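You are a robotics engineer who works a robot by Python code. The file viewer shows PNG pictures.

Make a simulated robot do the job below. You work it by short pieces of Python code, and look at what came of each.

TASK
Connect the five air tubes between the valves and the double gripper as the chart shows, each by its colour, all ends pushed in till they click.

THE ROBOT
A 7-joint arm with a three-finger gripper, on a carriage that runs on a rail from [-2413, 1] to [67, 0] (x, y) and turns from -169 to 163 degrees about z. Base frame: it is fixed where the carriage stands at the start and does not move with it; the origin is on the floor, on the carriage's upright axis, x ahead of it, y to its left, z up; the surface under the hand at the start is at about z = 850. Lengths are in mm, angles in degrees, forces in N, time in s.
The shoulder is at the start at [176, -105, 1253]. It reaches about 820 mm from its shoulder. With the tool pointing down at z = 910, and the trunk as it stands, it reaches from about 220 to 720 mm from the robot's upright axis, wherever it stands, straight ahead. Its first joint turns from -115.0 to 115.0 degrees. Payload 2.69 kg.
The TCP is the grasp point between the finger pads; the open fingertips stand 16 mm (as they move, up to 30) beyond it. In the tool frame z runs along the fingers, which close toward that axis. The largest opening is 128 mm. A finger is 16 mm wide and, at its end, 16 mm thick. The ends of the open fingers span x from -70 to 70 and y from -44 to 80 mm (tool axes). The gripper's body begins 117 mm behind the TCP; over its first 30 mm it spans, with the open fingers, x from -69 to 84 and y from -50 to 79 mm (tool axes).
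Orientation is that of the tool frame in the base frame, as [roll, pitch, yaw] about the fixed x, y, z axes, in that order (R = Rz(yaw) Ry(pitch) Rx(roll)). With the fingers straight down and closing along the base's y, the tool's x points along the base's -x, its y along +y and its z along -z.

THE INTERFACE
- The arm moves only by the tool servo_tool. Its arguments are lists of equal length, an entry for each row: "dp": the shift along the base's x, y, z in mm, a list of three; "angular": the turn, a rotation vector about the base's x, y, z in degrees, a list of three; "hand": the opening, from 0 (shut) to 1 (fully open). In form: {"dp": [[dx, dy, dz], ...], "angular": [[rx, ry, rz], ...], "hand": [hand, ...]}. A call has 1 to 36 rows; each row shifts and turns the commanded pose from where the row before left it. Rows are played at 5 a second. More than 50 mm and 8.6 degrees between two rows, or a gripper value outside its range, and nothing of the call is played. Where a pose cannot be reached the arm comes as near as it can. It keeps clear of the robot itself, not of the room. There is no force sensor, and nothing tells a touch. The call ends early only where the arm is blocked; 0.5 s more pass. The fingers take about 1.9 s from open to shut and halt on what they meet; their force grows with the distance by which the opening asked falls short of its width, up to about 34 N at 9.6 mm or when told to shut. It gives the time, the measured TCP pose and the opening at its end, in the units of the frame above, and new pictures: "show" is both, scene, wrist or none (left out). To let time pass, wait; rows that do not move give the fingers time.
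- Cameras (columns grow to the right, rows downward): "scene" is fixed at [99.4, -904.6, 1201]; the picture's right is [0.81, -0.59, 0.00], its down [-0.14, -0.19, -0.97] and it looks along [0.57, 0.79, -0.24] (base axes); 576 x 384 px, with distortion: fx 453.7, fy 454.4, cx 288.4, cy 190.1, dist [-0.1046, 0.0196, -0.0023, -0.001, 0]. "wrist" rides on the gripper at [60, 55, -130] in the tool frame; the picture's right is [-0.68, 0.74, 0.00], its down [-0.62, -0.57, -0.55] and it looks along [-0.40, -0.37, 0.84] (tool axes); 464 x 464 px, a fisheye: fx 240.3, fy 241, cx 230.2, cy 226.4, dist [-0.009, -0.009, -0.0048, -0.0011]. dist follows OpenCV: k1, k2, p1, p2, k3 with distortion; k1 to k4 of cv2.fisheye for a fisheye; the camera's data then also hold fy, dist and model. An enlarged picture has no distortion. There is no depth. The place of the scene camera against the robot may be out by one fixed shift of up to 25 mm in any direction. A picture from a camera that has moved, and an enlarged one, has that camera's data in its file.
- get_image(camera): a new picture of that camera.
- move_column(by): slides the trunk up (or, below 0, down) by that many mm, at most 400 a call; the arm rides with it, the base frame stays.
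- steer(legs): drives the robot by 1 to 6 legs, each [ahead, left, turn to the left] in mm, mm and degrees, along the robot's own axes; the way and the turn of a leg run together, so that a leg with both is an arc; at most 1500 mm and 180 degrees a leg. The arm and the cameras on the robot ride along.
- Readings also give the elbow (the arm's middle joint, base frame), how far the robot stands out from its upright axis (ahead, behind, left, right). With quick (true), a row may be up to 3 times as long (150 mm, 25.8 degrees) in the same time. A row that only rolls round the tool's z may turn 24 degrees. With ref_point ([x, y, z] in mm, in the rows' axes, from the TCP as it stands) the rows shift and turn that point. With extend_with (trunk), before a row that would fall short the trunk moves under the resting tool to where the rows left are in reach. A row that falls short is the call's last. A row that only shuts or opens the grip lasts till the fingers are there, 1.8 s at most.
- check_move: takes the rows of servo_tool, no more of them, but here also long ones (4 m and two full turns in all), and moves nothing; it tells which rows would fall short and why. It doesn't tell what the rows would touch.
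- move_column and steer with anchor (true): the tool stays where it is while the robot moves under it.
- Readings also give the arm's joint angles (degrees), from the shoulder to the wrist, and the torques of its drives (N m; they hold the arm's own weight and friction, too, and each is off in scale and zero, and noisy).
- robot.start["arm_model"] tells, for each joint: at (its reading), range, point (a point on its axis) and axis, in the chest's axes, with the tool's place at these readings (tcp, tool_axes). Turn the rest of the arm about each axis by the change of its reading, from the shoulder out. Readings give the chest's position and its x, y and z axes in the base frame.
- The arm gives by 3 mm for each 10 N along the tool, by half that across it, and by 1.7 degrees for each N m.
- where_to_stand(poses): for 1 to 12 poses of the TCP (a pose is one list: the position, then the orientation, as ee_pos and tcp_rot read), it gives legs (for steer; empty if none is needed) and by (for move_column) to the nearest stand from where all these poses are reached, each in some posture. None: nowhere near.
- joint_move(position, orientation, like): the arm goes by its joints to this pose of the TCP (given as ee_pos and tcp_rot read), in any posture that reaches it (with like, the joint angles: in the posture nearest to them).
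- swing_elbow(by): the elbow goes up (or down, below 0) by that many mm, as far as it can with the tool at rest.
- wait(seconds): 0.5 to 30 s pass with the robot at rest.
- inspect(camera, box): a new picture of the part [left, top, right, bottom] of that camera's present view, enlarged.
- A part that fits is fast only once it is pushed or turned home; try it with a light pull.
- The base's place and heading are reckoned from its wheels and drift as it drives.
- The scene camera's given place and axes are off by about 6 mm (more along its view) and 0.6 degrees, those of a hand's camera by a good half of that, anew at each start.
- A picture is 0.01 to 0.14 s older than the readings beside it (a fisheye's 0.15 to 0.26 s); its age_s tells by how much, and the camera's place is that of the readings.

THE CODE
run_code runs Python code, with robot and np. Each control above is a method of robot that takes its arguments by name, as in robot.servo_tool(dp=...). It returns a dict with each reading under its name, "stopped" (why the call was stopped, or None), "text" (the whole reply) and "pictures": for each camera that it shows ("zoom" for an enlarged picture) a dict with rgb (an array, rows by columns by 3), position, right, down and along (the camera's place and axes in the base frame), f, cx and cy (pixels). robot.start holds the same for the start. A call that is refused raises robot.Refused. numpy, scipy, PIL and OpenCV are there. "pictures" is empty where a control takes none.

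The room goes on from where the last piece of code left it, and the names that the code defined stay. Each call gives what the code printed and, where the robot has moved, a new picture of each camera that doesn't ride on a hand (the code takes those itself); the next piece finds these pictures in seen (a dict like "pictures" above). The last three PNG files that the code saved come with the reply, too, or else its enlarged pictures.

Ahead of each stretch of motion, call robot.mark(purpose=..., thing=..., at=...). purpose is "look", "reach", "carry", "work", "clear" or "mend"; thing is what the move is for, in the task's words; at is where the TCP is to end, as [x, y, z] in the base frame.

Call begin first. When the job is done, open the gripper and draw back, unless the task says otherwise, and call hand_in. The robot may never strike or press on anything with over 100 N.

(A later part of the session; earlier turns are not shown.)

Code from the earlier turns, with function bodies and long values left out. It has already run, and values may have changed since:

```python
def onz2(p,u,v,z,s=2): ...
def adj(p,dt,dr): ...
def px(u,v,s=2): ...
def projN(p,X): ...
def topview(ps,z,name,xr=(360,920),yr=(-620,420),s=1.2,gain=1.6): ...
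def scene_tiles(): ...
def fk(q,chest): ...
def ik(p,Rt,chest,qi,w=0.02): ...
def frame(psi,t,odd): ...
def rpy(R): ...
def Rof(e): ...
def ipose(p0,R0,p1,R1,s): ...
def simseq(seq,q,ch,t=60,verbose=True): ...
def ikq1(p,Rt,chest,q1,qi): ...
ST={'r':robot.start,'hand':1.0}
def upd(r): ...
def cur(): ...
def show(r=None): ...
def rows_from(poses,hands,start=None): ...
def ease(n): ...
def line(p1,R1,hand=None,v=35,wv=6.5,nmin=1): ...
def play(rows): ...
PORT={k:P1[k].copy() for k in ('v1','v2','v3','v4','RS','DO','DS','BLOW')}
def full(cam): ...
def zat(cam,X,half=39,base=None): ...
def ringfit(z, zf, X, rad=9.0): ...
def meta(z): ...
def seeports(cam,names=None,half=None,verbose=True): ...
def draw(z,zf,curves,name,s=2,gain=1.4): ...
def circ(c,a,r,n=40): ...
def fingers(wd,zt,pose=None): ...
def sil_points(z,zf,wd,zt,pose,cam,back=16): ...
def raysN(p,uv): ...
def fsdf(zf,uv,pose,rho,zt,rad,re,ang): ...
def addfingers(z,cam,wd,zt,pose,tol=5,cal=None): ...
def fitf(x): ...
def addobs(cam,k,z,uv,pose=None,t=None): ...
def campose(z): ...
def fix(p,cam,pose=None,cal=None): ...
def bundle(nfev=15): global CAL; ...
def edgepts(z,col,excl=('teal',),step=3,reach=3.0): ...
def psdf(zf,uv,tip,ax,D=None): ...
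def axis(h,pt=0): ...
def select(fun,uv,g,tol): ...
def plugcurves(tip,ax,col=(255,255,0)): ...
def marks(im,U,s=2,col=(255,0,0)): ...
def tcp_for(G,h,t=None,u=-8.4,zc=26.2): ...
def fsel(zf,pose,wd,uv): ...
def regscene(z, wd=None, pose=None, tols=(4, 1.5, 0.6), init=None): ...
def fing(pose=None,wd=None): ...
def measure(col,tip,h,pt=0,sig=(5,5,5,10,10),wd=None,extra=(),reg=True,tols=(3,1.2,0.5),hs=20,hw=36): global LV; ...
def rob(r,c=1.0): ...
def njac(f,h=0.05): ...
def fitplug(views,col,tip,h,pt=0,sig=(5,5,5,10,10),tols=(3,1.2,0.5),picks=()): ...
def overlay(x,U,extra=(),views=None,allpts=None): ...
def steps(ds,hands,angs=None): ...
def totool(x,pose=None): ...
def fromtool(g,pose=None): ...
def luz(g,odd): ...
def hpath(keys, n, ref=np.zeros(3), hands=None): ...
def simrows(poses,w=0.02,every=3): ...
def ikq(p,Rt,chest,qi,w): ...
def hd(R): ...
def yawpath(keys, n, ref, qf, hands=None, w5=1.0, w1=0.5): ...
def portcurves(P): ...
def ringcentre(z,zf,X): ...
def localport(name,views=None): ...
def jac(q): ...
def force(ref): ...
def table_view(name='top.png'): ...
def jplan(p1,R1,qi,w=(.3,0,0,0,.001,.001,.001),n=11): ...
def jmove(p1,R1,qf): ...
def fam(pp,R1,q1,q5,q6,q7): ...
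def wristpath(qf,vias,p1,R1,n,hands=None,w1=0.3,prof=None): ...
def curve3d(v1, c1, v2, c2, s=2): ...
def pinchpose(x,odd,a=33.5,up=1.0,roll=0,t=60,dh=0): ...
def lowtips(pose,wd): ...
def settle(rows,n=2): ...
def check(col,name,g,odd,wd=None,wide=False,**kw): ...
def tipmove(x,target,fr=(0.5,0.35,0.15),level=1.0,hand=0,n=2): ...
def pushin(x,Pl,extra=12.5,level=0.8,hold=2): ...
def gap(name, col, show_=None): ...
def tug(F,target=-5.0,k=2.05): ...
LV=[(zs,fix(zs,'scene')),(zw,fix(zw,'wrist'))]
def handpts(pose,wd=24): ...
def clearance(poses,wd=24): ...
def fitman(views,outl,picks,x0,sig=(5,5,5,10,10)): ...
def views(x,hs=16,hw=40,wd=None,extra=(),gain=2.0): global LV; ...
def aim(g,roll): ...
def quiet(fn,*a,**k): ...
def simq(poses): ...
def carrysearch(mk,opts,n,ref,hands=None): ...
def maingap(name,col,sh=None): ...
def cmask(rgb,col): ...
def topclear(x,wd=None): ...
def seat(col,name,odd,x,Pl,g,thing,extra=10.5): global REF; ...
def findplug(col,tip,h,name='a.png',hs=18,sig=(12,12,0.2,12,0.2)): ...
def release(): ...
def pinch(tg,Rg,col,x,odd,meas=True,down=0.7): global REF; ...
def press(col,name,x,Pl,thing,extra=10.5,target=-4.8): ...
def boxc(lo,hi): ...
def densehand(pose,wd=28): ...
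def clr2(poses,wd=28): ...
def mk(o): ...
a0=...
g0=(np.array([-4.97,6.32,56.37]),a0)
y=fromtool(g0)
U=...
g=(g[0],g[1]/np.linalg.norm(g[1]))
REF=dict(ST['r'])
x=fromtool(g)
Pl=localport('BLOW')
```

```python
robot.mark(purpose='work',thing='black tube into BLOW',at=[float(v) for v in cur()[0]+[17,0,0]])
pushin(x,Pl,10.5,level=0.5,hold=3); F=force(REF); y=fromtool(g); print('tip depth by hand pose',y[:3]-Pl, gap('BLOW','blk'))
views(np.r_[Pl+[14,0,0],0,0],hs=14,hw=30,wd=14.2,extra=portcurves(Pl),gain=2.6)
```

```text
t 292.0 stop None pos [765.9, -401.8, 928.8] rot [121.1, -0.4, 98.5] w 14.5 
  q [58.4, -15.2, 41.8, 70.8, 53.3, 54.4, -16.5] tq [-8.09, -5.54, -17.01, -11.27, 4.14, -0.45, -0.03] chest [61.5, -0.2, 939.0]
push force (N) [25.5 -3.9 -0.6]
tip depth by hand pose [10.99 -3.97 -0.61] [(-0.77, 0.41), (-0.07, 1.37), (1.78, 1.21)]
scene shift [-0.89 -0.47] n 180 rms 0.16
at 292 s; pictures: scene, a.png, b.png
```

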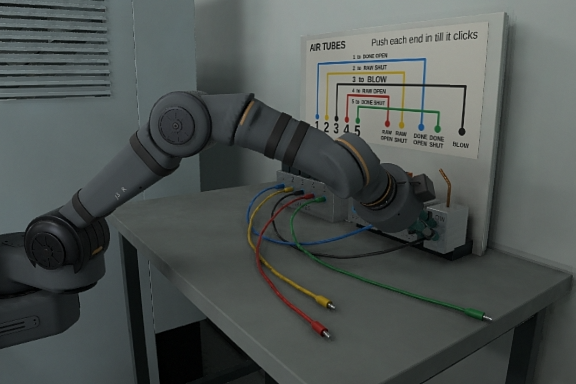

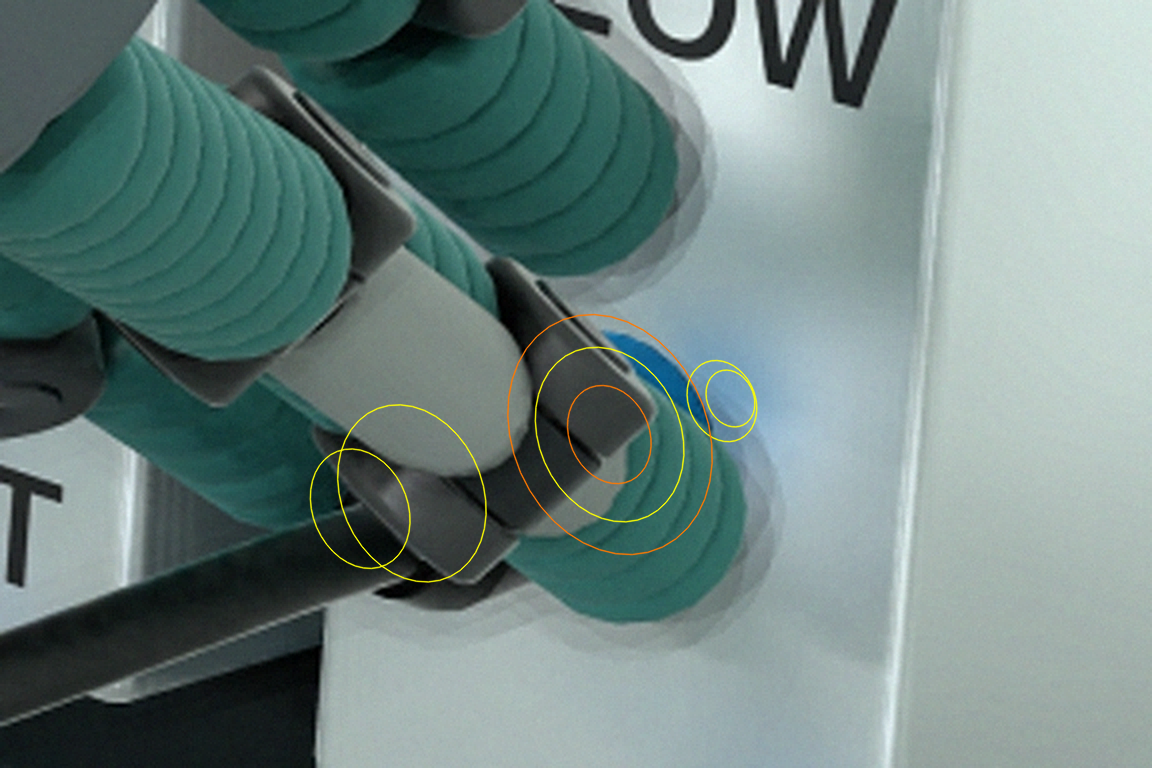

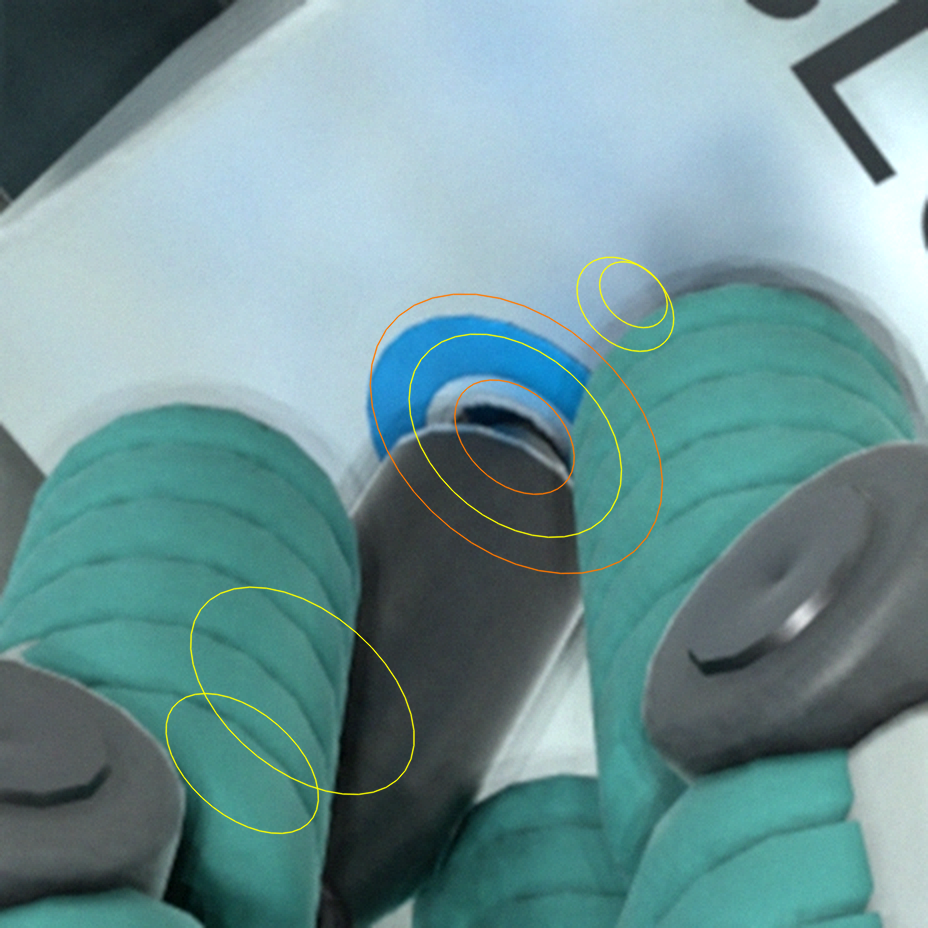

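```python
x2,U=fitman(LV,[[(425,606),(450,611),(480,602),(520,583)],[(355,507),(385,462),(410,435),(450,424),(500,432),(545,455),(570,478),(578,608),(540,670),(500,740),(475,790)]],[],y,sig=(3,3,3,8,5))
Pl2=localport('BLOW'); overlay(x2,U,extra=portcurves(Pl2)); g2=totool(x2); luz(g2,'A'); ax=axis(*x2[3:]); print(x2[:3]-Pl2,'at face',x2[:3]-ax*(x2[0]-Pl2[0])/ax[0]-Pl2,topclear(x2)); print(lowtips(cur(),13.8)); print(ST['r']['chest axes'],REF['chest axes'],ST['r']['robot x, y, heading'],REF['robot x, y, heading'])
```

```text
plug [ 816.76 -395.62  904.43    5.42   -1.51] sd [0.25 0.25 0.54 0.61 0.91] rms 0.7
no ring
  ring [ 0.   -0.19 -1.36] 33 8.84
port BLOW [ 807.56 -396.01  903.43] miss [0.0]
in hand (l,u,z): tip [-1.58  5.6  56.44] yaw -3.1 angle to fingers 29.6 at a=33.5 [  0.23 -10.93  27.36]
[9.2  0.39 1.  ] at face [ 0.   -0.48  1.24] 2.74
[[ 795.75 -397.33  928.11  920.83]
 [ 782.32 -386.07  908.94  901.65]
 [ 786.16 -411.77  908.75  901.47]]
[[1.0, 0.0016, 0.0031], [-0.0016, 1.0, -0.0004], [-0.0031, 0.0004, 1.0]] [[1.0, 0.0017, 0.0], [-0.0017, 1.0, 0.0], [0.0, 0.0, 1.0]] [63.9, -2.9, 0.2] [63.9, -2.9, 0.2]
at 292 s; pictures: a.png, b.png
```

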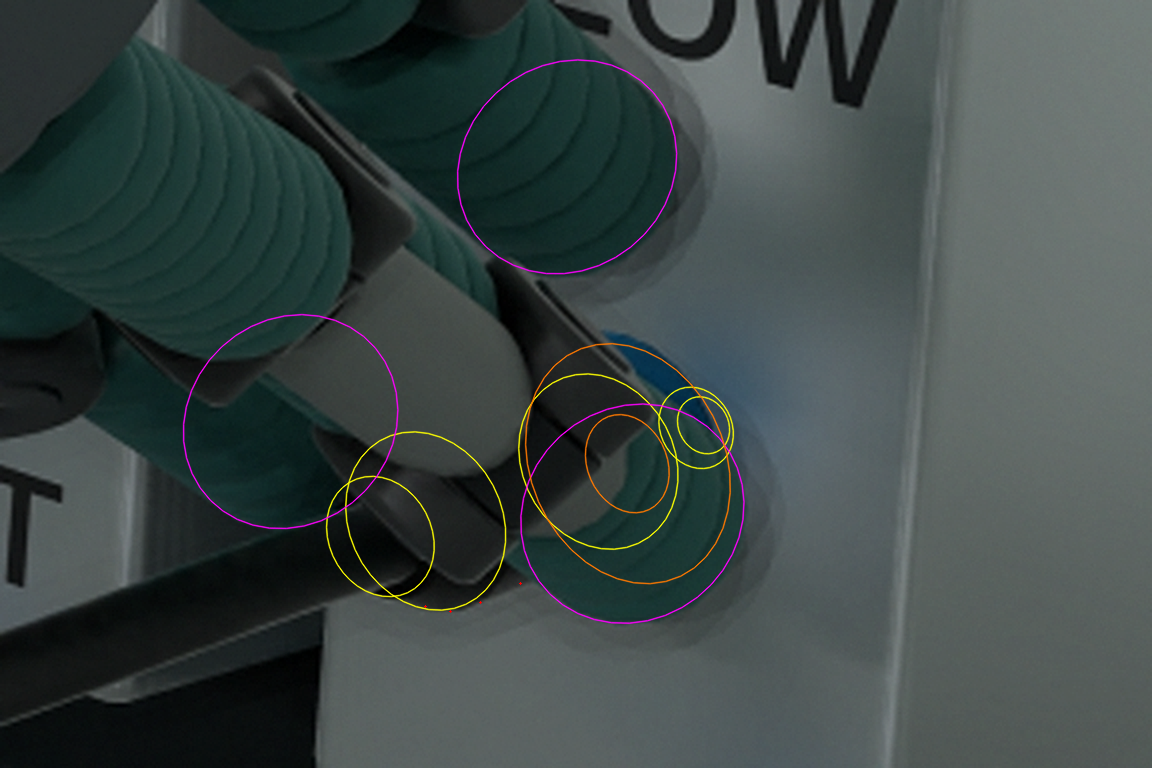

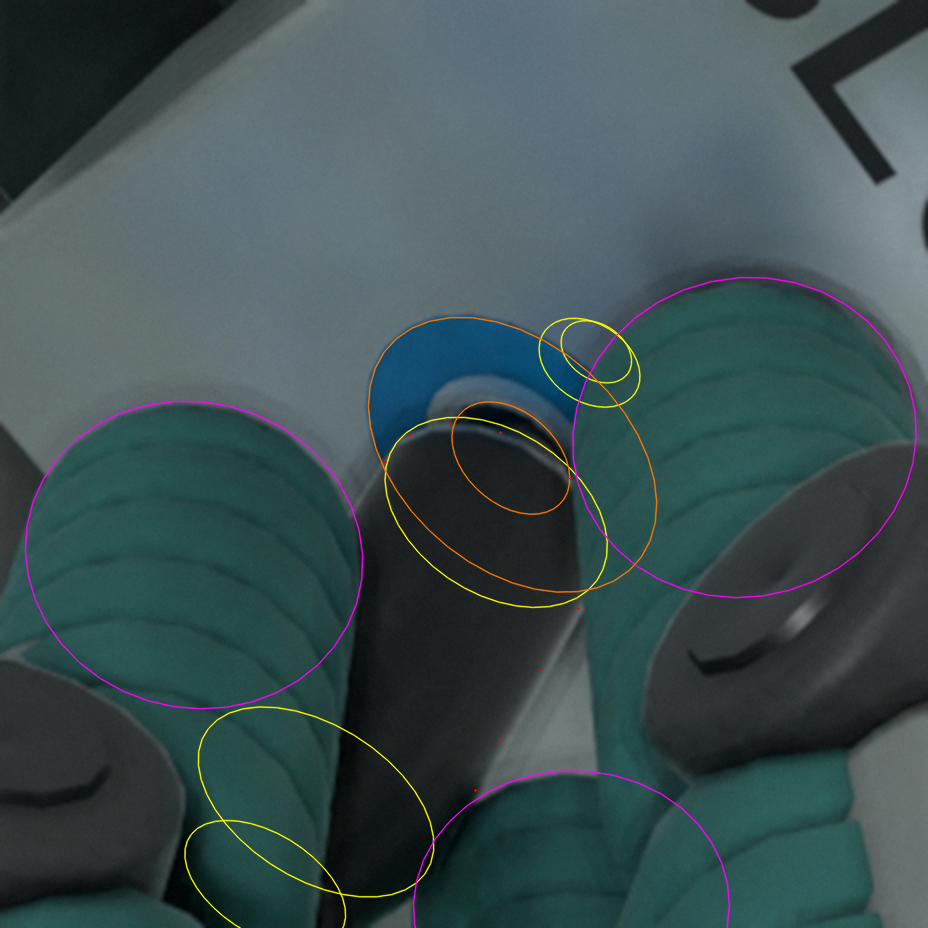

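```python
play(settle(steps([[0,1.5,0],[0.5,1.5,0],[1.0,1.0,0]],[0]*3),3)); F=force(REF)
views(np.r_[Pl+[14,0,0],0,0],hs=14,hw=30,wd=14.2,extra=portcurves(Pl),gain=2.6)
```

```text
t 295.4 stop None pos [770.7, -398.6, 928.8] rot [120.9, -0.1, 98.1] w 14.5 
  q [58.1, -15.5, 41.5, 71.5, 54.5, 53.0, -16.6] tq [-8.25, -6.07, -16.8, -9.92, 3.51, 0.48, -0.05] chest [60.2, 0.3, 938.5]
push force (N) [20.3 -0.6 -0.5]
scene shift [-1.21  0.14] n 190 rms 0.17
at 295 s; pictures: scene, a.png, b.png
```

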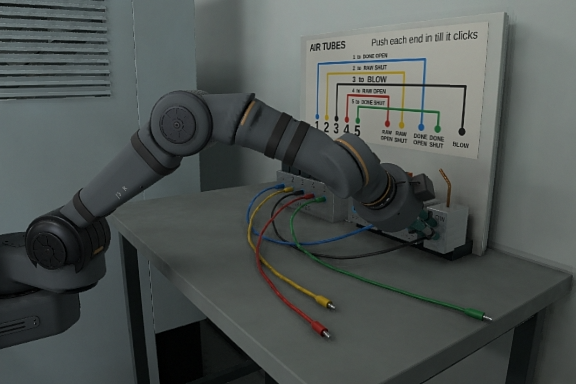

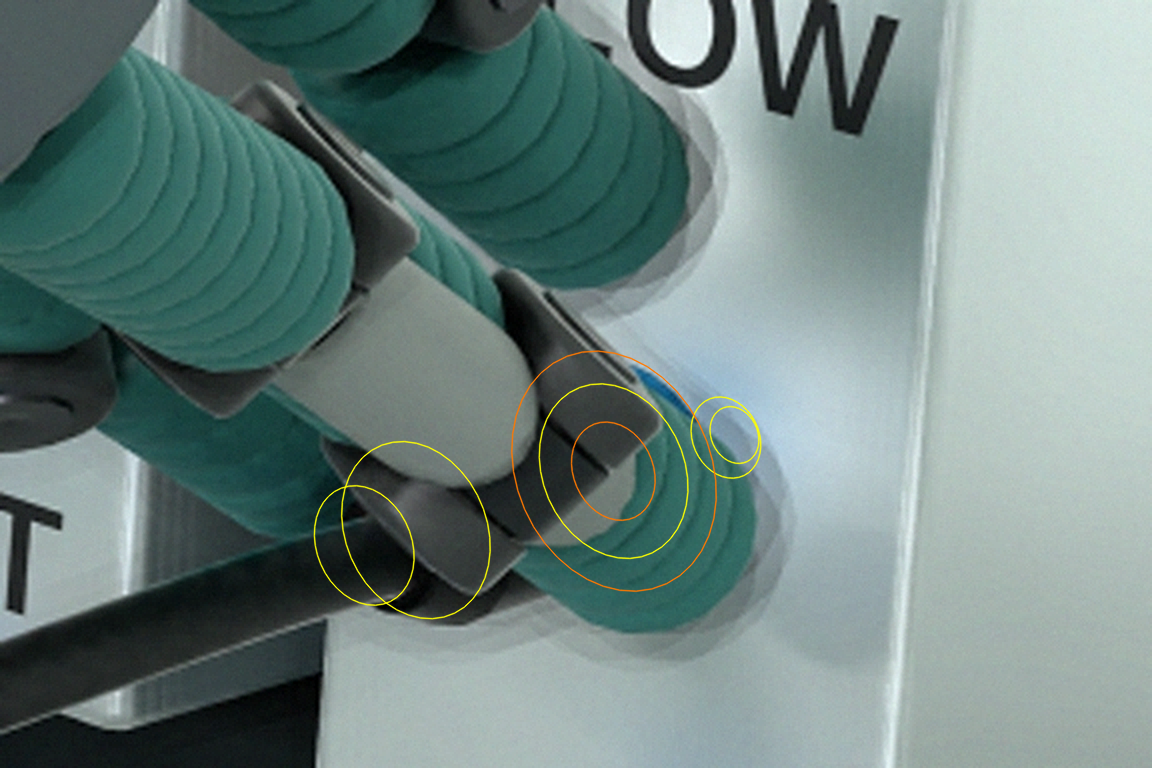

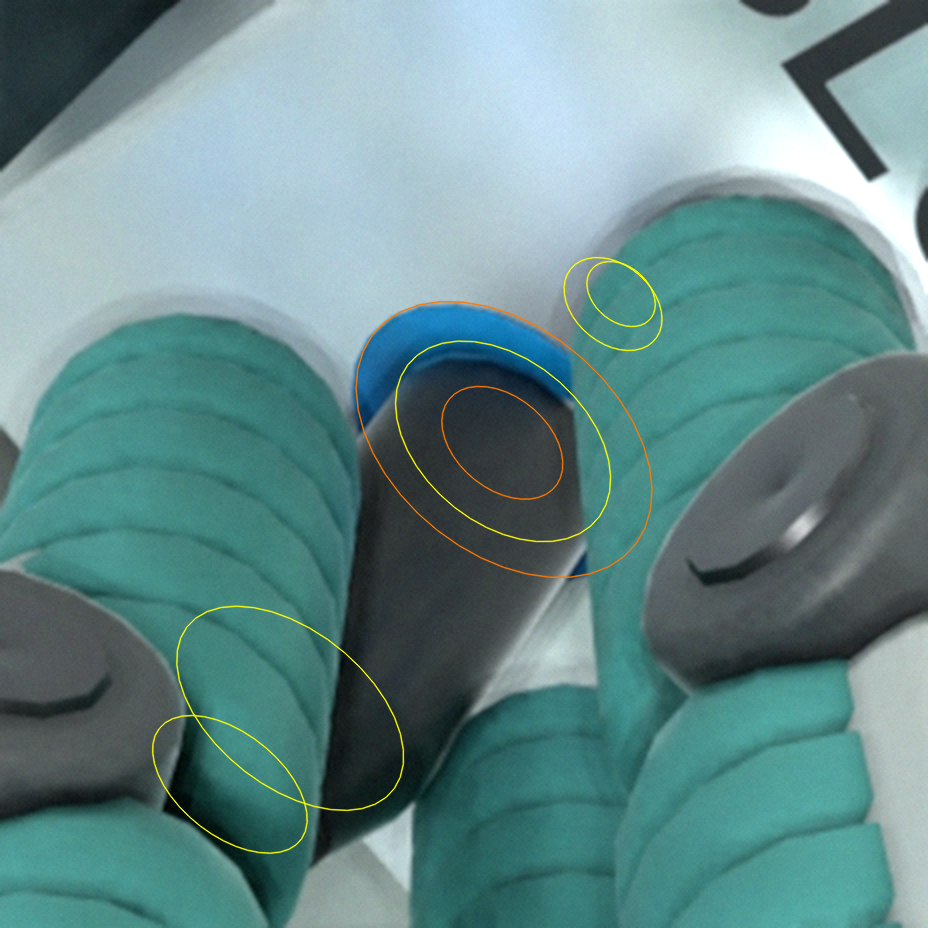

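```python
y=fromtool(g2)
x2,U=fitman(LV,[[(430,620),(455,626),(490,614),(540,595)],[(362,435),(385,403),(410,369),(450,357),(500,363),(540,381),(570,402),(580,557),(540,612),(500,672),(470,715)]],[],y,sig=(3,3,3,8,5))
c=ringcentre(*LV[1],Pl); print(c[0]-Pl,c[1:]); overlay(x2,U,extra=portcurves(Pl)); print(x2[:3]-Pl,topclear(x2)); luz(totool(x2),'A')
b=(F[0]+4.5)/1.96
play(settle(steps([[-0.4*b,-1.9,0],[-0.38*b,-1.8,0],[-0.22*b,-1.0,0]],[0]*3),3)); F=force(REF)
z=zat('wrist',Pl,22); draw(z,fix(z,'wrist'),[],'c.png',gain=2.4)
```

```text
plug [ 820.75 -394.55  905.46    2.61    0.12] sd [0.21 0.26 0.52 0.64 0.91] rms 0.53
[ 0.   -0.15 -0.41] (30, np.float64(8.840371664753114))
[13.99  0.33 -0.02] 0.99
in hand (l,u,z): tip [-3.08  5.72 54.99] yaw -5.5 angle to fingers 31.0 at a=33.5 [  0.12 -11.47  26.41]
t 298.7 stop None pos [769.0, -399.5, 927.9] rot [119.9, 0.0, 98.2] w 14.5 
  q [59.1, -16.3, 40.9, 73.5, 57.5, 52.7, -20.0] tq [0.1, -0.75, -15.93, -5.76, 0.71, 1.0, -0.03] chest [63.6, -1.4, 937.8]
push force (N) [-4.4  1.6 -0.2]
at 299 s; pictures: scene, a.png, b.png, c.png
```

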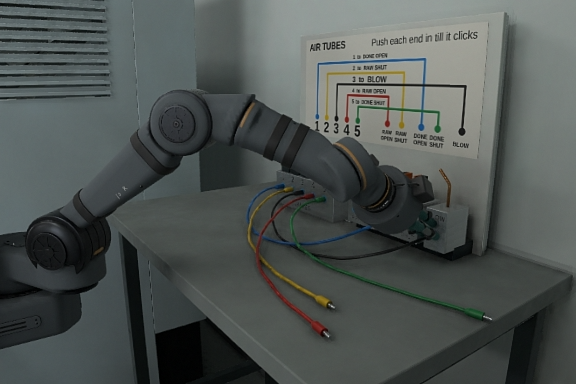

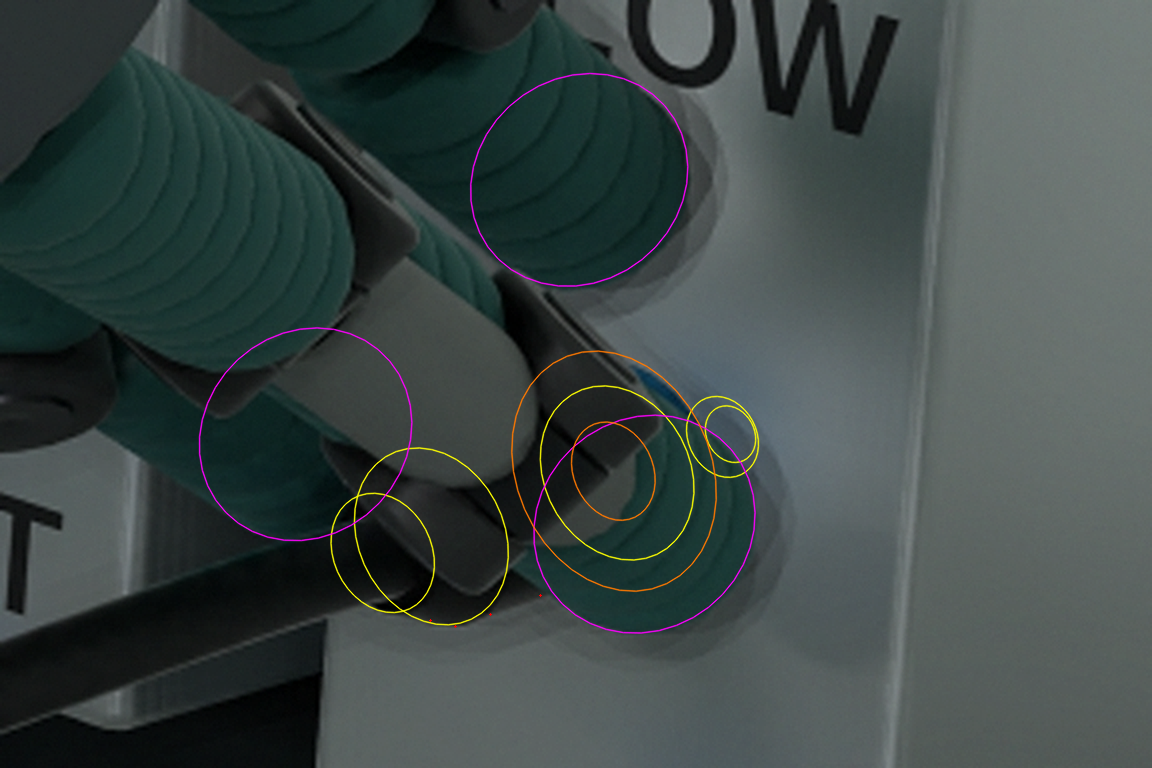

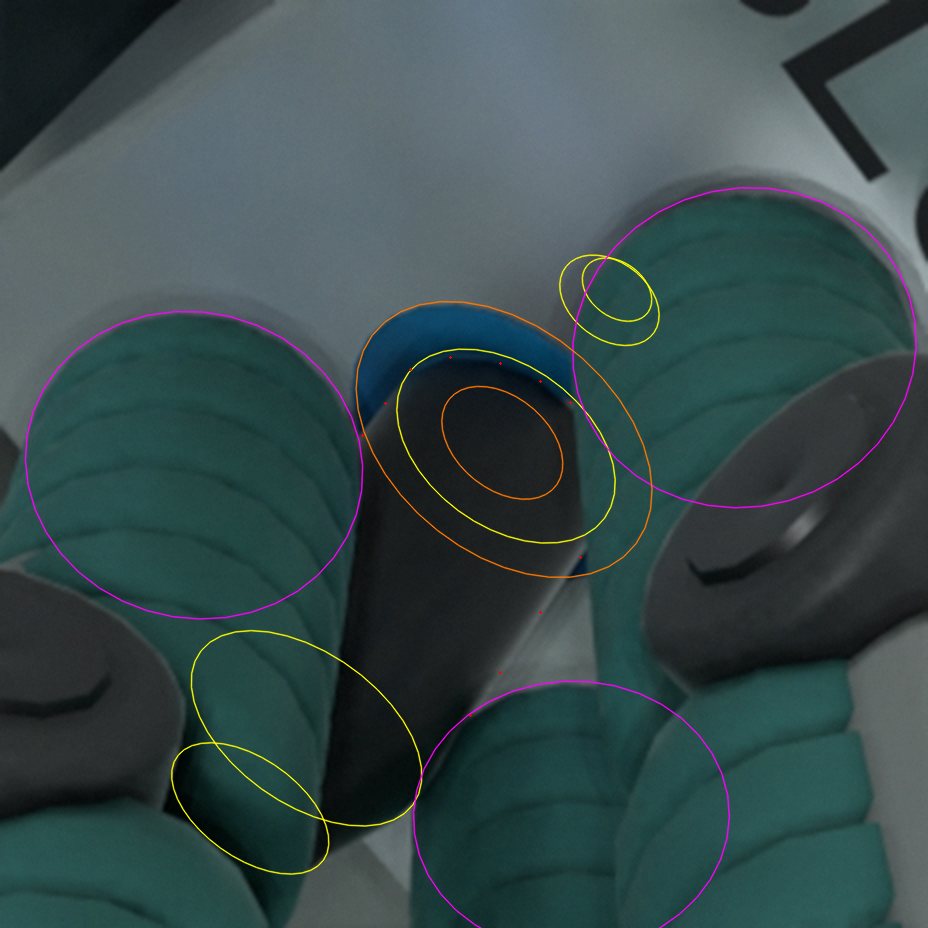

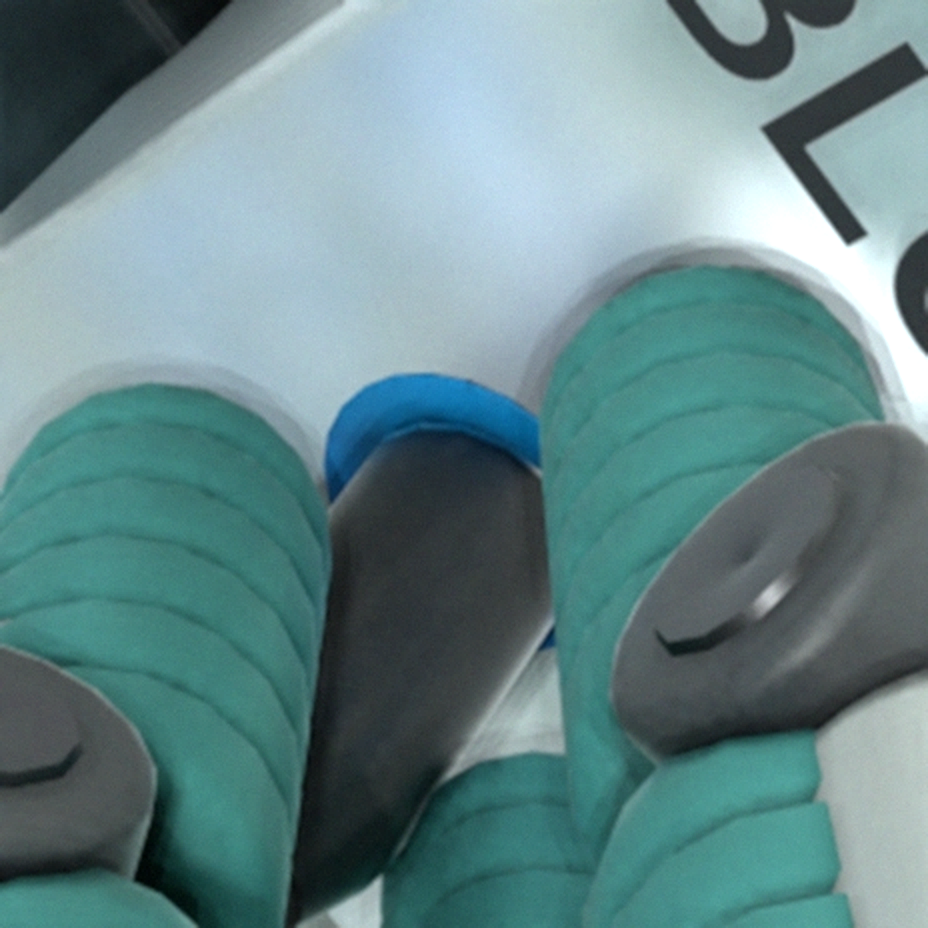

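```python
robot.mark(purpose='clear',thing='black tube at BLOW',at=[float(v) for v in cur()[0]+[-12,-2,23]])
play(steps([[0,0,0],[-4,-0.6,5],[-8,-1.2,18]],[22/128,22/128,0.22]))
print(gap('BLOW','blk','c.png'))
xg=findplug('grn',[678,-598,856.6],-82,'a.png'); table_view()
```

```text
t 300.2 stop None pos [755.2, -399.9, 951.0] rot [119.8, 0.1, 98.2] w 28.2 
  q [59.7, -15.7, 37.7, 74.2, 54.4, 55.0, -17.7] tq [-0.67, -0.91, -15.68, -6.76, 1.41, 0.5, -0.01] chest [63.1, -1.1, 937.8]
[(-1.38, 0.39), (0.18, 1.24)]
plug [ 680.84 -603.25  856.56  -78.09    0.04] sd [0.47 0.27 0.2  0.77 0.2 ] n [129] rms 0.10
at 300 s; pictures: scene, c.png, a.png, top.png
```

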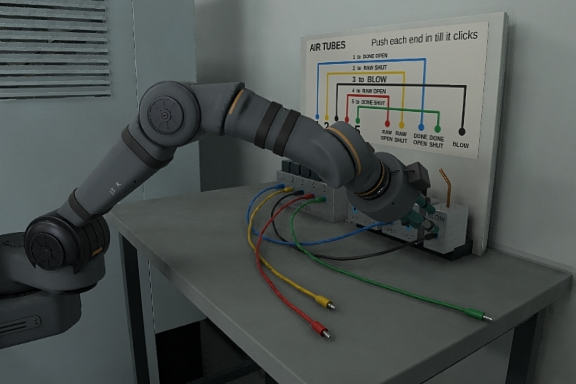

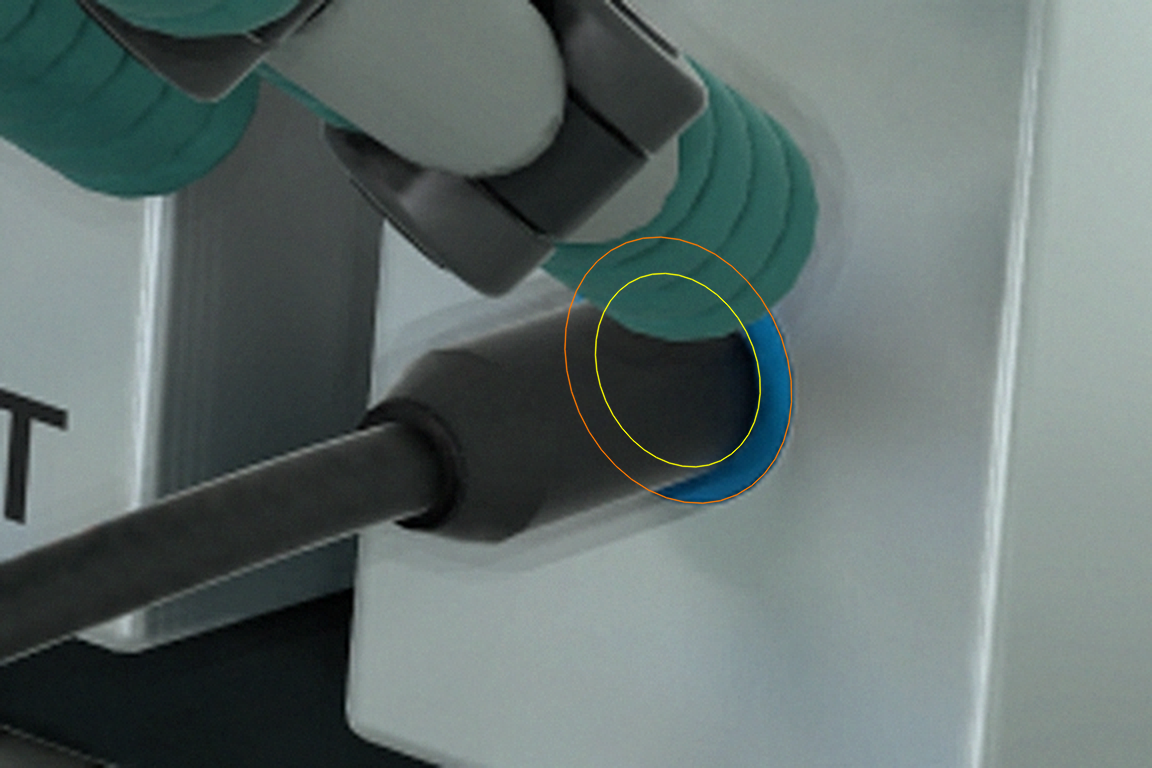

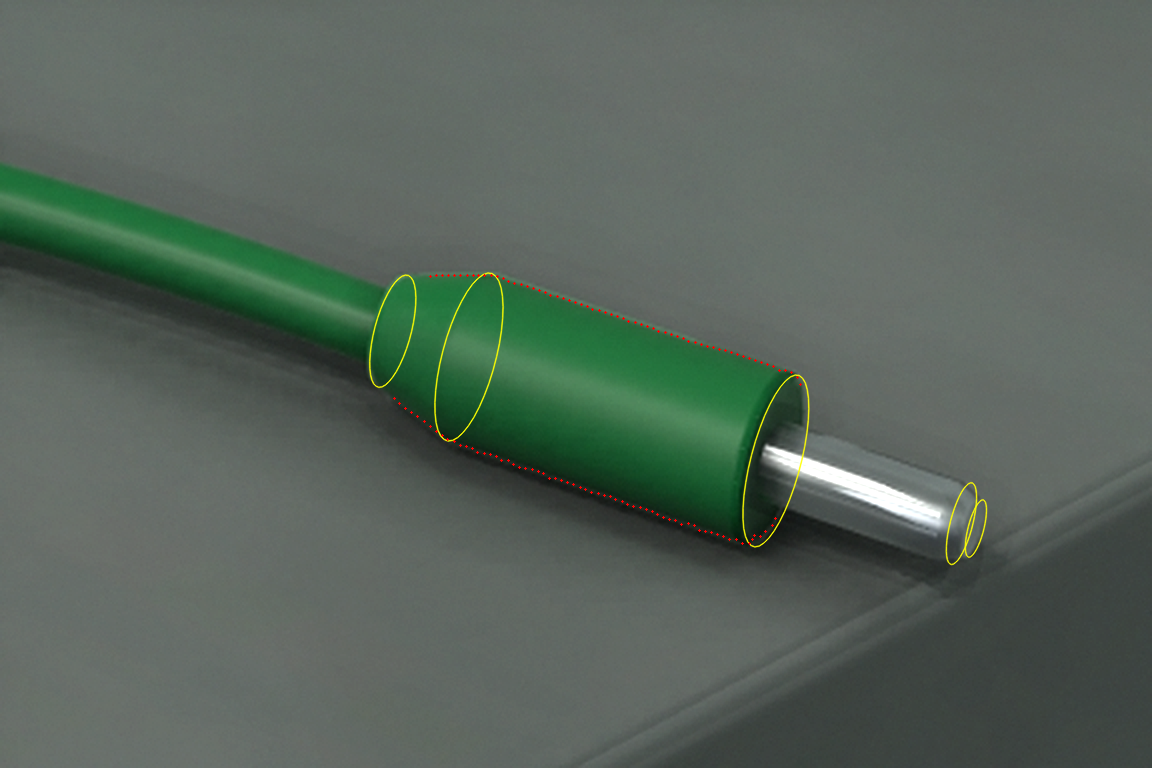

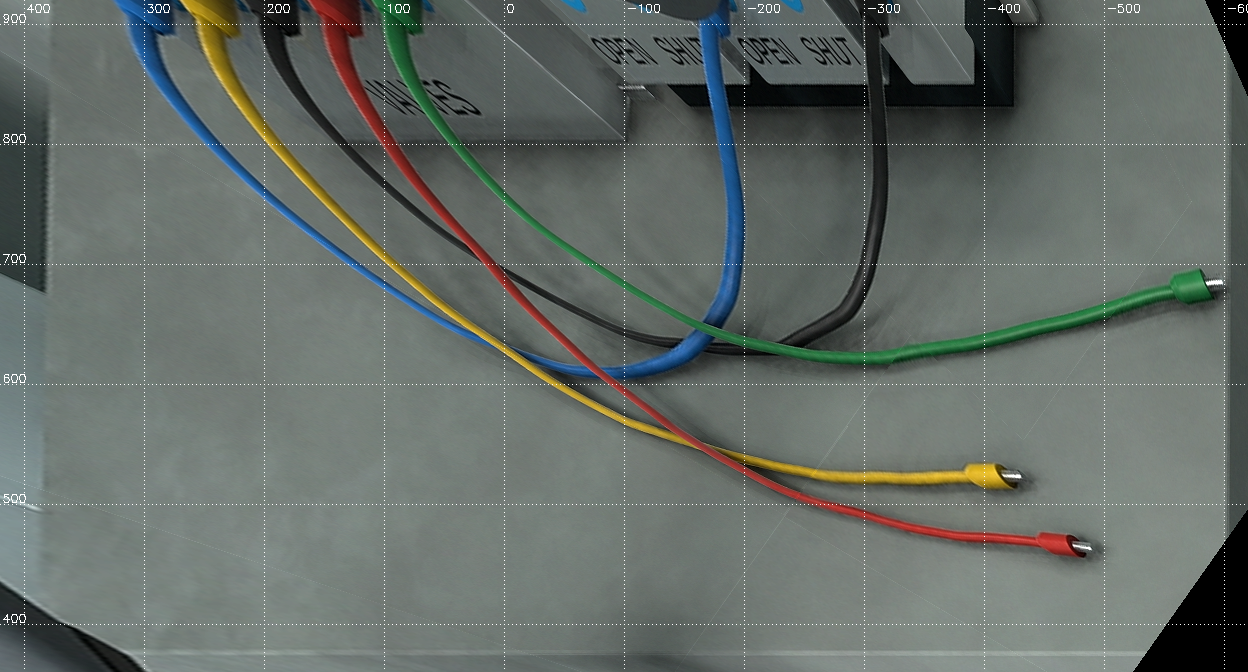

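```python
tg,Rg=pinchpose(xg,'A',a=33.5,up=0.7); print(tg,hd(Rg)); hv=tg+[0,0,13]
def mk(o):
    tm,hm=o
    return [([735,-440,962],hm*.35,(tm+60)/2,0),([705,-500,948],hm,tm,0),([675,-545,912],-72,(tm+180)/4,0),(hv,xg[3],60,0)]
for o in [(66,-42),(60,-42),(56,-42),(52,-42),(48,-42),(44,-42),(40,-42)]:
    rows,poses=quiet(hpath,mk(o),15,np.zeros(3),[0.22]*15); Q,em,marg,step=simq(poses); print(o,np.round(Q[-1]),round(em,1),round(marg),round(step),'q6',np.round(Q[::2,5]),'q5',np.round(Q[::2,4]), robot.check_move(**rows)['text'][:40],min(v[0] for v in clr2(poses).values()), np.linalg.norm(rows['angular'],axis=1).max().round(1))
```

```text
[ 670.06 -552.19  877.29] [-78.09  60.    -0.  ]
(66, -42) [-22.  68.  65.  33. 142. -43. -19.] 0.1 2 31 q6 [ 55.  44.  30.  20.  18.  -1. -26. -39.] q5 [ 54.  64.  82. 114. 144. 162. 146. 143.] every row is in reach 20.2 7.3
(60, -42) [ 47. -20.  43.  79. 115. -50.  30.] 0.1 42 20 q6 [ 55.  44.  30.  14.  -7. -24. -38. -48.] q5 [ 54.  61.  69.  83.  92.  99. 108. 113.] every row is in reach 19.9 7.3
(56, -42) [-20.  67.  63.  36. -62.  41. 141.] 0.1 31 26 q6 [55. 45. 31. 18. 11. 16. 29. 39.] q5 [ 54.  59.  62.  58.  36. -12. -43. -58.] every row is in reach 19.7 7.3
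(52, -42) [-18.  65.  61.  42. -65.  40. 146.] 0.0 26 19 q6 [55. 45. 33. 23. 20. 21. 28. 37.] q5 [ 54.  56.  54.  41.  15. -17. -45. -60.] every row is in reach 19.5 7.4
(48, -42) [-16.  62.  59.  46. -67.  38. 150.] 0.0 22 16 q6 [55. 45. 35. 29. 30. 27. 29. 36.] q5 [ 54.  54.  47.  28.   3. -20. -46. -62.] every row is in reach 19.3 7.5
(44, -42) [-14.  60.  57.  50. -70.  37. 154.] 0.0 18 16 q6 [55. 46. 37. 36. 40. 35. 31. 35.] q5 [ 54.  52.  41.  18.  -4. -22. -46. -64.] every row is in reach 19.1 7.6
(40, -42) [-13.  58.  56.  53. -72.  37. 157.] 0.0 15 16 q6 [55. 47. 40. 43. 52. 43. 33. 35.] q5 [ 54.  49.  35.  10. -10. -23. -45. -65.] every row is in reach 19.0 7.9
at 300 s; pictures: scene
```

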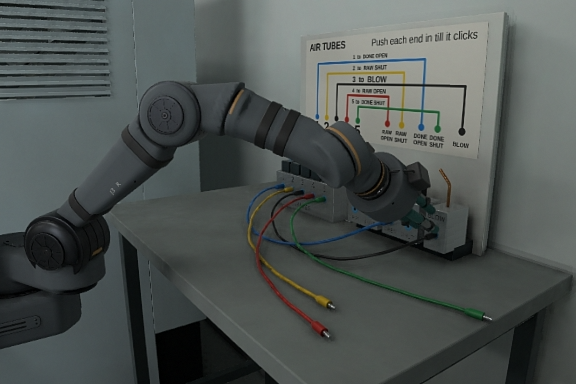

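```python
rows,poses=quiet(hpath,mk((61,-42)),16,np.zeros(3),[0.22]*16); Q,em,marg,step=simq(poses); print(np.round(Q[-1]),step)
robot.mark(purpose='reach',thing='green tube, gripper end',at=[float(v) for v in tg])
r=play(settle(rows,3))
x=measure('grn',xg[:3],xg[3],0,sig=(5,5,1.0,8,0.3)); tg,Rg=pinchpose(x,'A',a=33.5,up=0.7); print('to go',tg-cur()[0],hd(cur()[1]))
```

```text
[-10.  55.  54.  56. 124. -36.  -1.] 18.63393170177686
t 304.1 stop None pos [669.6, -553.4, 890.4] rot [120.0, 0.1, 12.3] w 28.2 
  q [-16.7, 63.2, 58.9, 45.9, 132.9, -37.8, -11.2] tq [-0.55, -0.82, -19.61, -7.24, -0.88, 0.38, -0.01] chest [63.1, -1.3, 937.4]
scene shift [ 0.48 -0.33] n 254 rms 0.19
plug [ 679.23 -604.4   857.06  -79.31    0.14] sd [0.16 0.1  0.11 0.36 0.24] n [104, 108] rms 0.10
to go [ -0.04   0.28 -12.61] [-77.76  60.    -0.12]
at 304 s; pictures: scene, a.png, b.png
```

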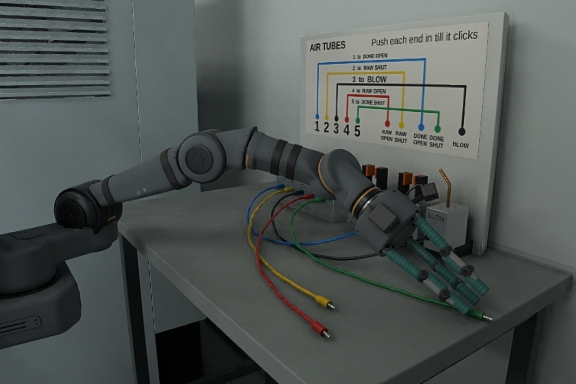

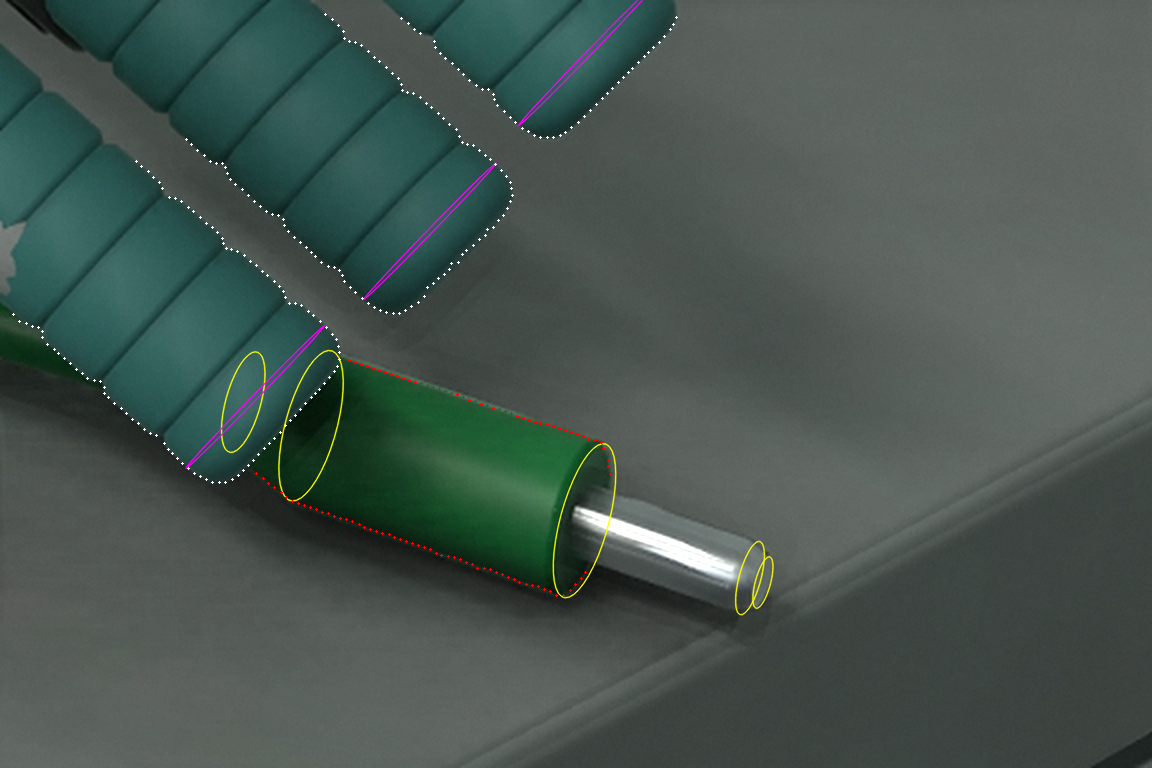

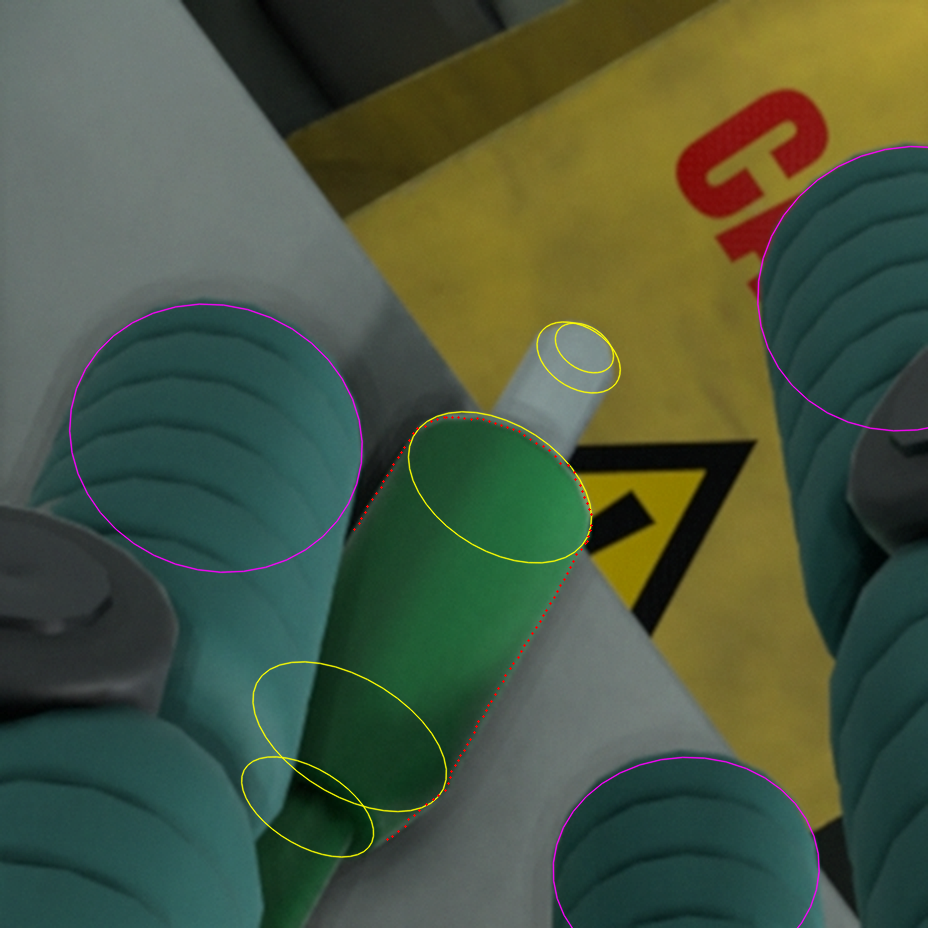

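```python
x,g=pinch(tg,Rg,'grn',x,'A',down=1.3)
```

```text
t 310.5 stop None pos [670.4, -552.9, 878.4] rot [120.1, -0.2, 10.2] w 15.2 
  q [-16.5, 62.1, 61.2, 43.9, 131.8, -40.2, -7.3] tq [-1.39, -1.69, -17.25, -6.03, -0.36, 0.45, 0.07] chest [64.2, 0.6, 937.8]
push force (N) [ 0.6  1.  -2.8]
scene shift [ 1.4  -0.22] n 128 rms 0.27
plug [ 680.54 -604.01  856.99  -78.57    0.64] sd [0.19 0.14 0.23 0.43 0.57] n [72, 87] rms 0.12
in hand (l,u,z): tip [ 0.85  7.6  55.82] yaw 1.2 angle to fingers 30.7 at a=33.5 [ 0.13 -9.51 27.03]
at 311 s; pictures: scene, a.png, b.png
```

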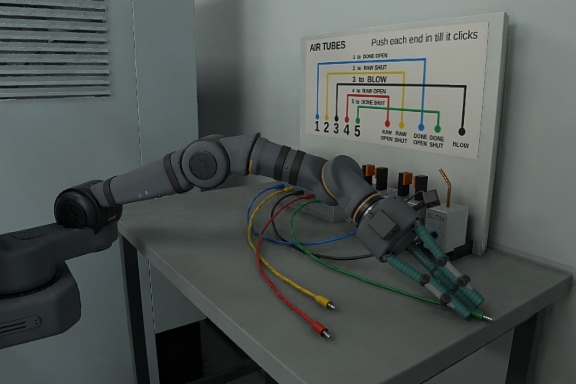

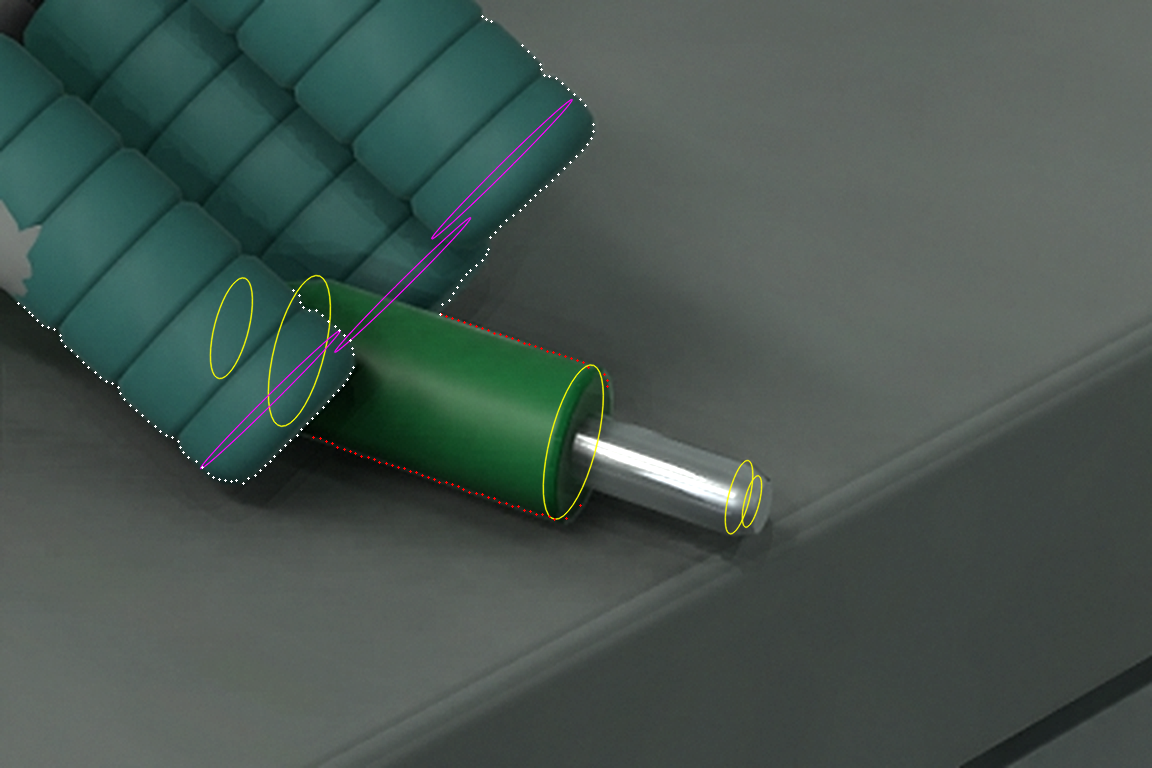

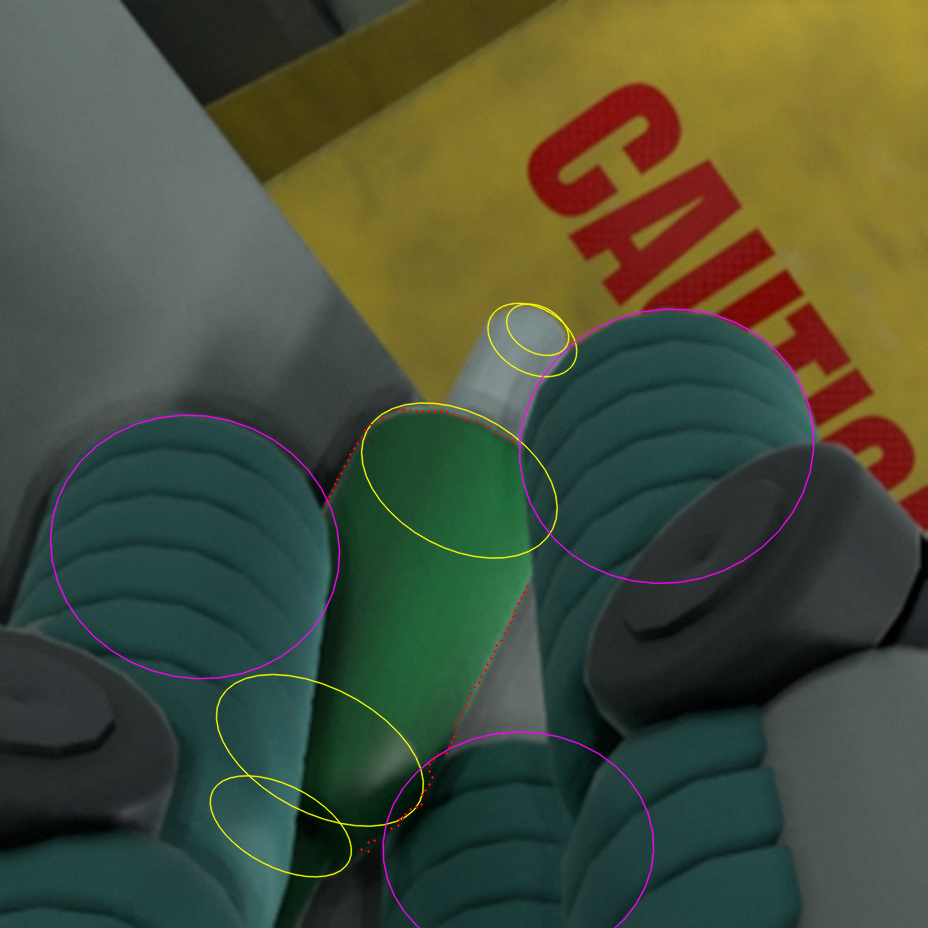

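```python
g=(np.array([0.8,7.6,56.5]),np.array([0.02,.505,.863])); g=(g[0],g[1]/np.linalg.norm(g[1]))
h1,t1=aim(g,0); print(h1,t1); P=PORT['DS']; print(P)
def mk(o):
    tm=o
    return [([686,-596,888],-74,(tm+120)/3,0),([713,-520,930],-55,tm,0),([735,-420,942],-28,tm,0),([767,-344,920],-7,(tm+2*t1)/3,0),(P-[12,0,-1],h1,t1,0)]
rows,poses=carrysearch(mk,[66,63,60,57,54,51,48,44],17,g[0],[0]*17)
```

```text
-1.145880838514596 59.66519417101353
[ 807.64 -329.88  904.78]
66 [-12.  70.  37.  81.  57.  57. -28.] err 0.0 margin 33 step 9 every row is in reach
63 [  6.  49.  29.  96.  66.  52. -34.] err 0.0 margin 32 step 10 every row is in reach
60 [ 36.   7.  22. 108.  81.  41. -38.] err 0.0 margin 25 step 13 every row is in reach
57 [ 73. -45.  28.  98.  89.  27. -27.] err 14.0 margin 0 step 71 would fall short: row 12, 13, 14, 15, 16, 17 (row 12: joint 
54 [ 71. -43.  27.  99.  89.  27. -28.] err 16.8 margin 0 step 81 would fall short: row 11, 12, 13, 14, 15, 16, 17 (row 11: jo
51 [ 72. -44.  27.  98.  89.  27. -27.] err 25.4 margin 0 step 83 would fall short: row 10, 11, 12, 13, 14, 15, 16, 17 (row 10
48 [ 72. -43.  27.  99.  89.  27. -28.] err 27.2 margin 0 step 88 would fall short: row 9, 10, 11, 12, 14, 15, 16, 17 (row 9: 
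44 [ 72. -44.  27.  98.  89.  27. -27.] err 33.4 margin 0 step 83 would fall short: row 6, 7, 8, 9, 10, 11 (row 6: joint 5 at 
best 66 {'valve': 216.5, 'sol': 219.5, 'grip': 28.9, 'jaws': 43.0, 'noz': 53.1, 'panel': 107.4, 'table': 15.9} max 6.4
at 324 s; pictures: scene
```

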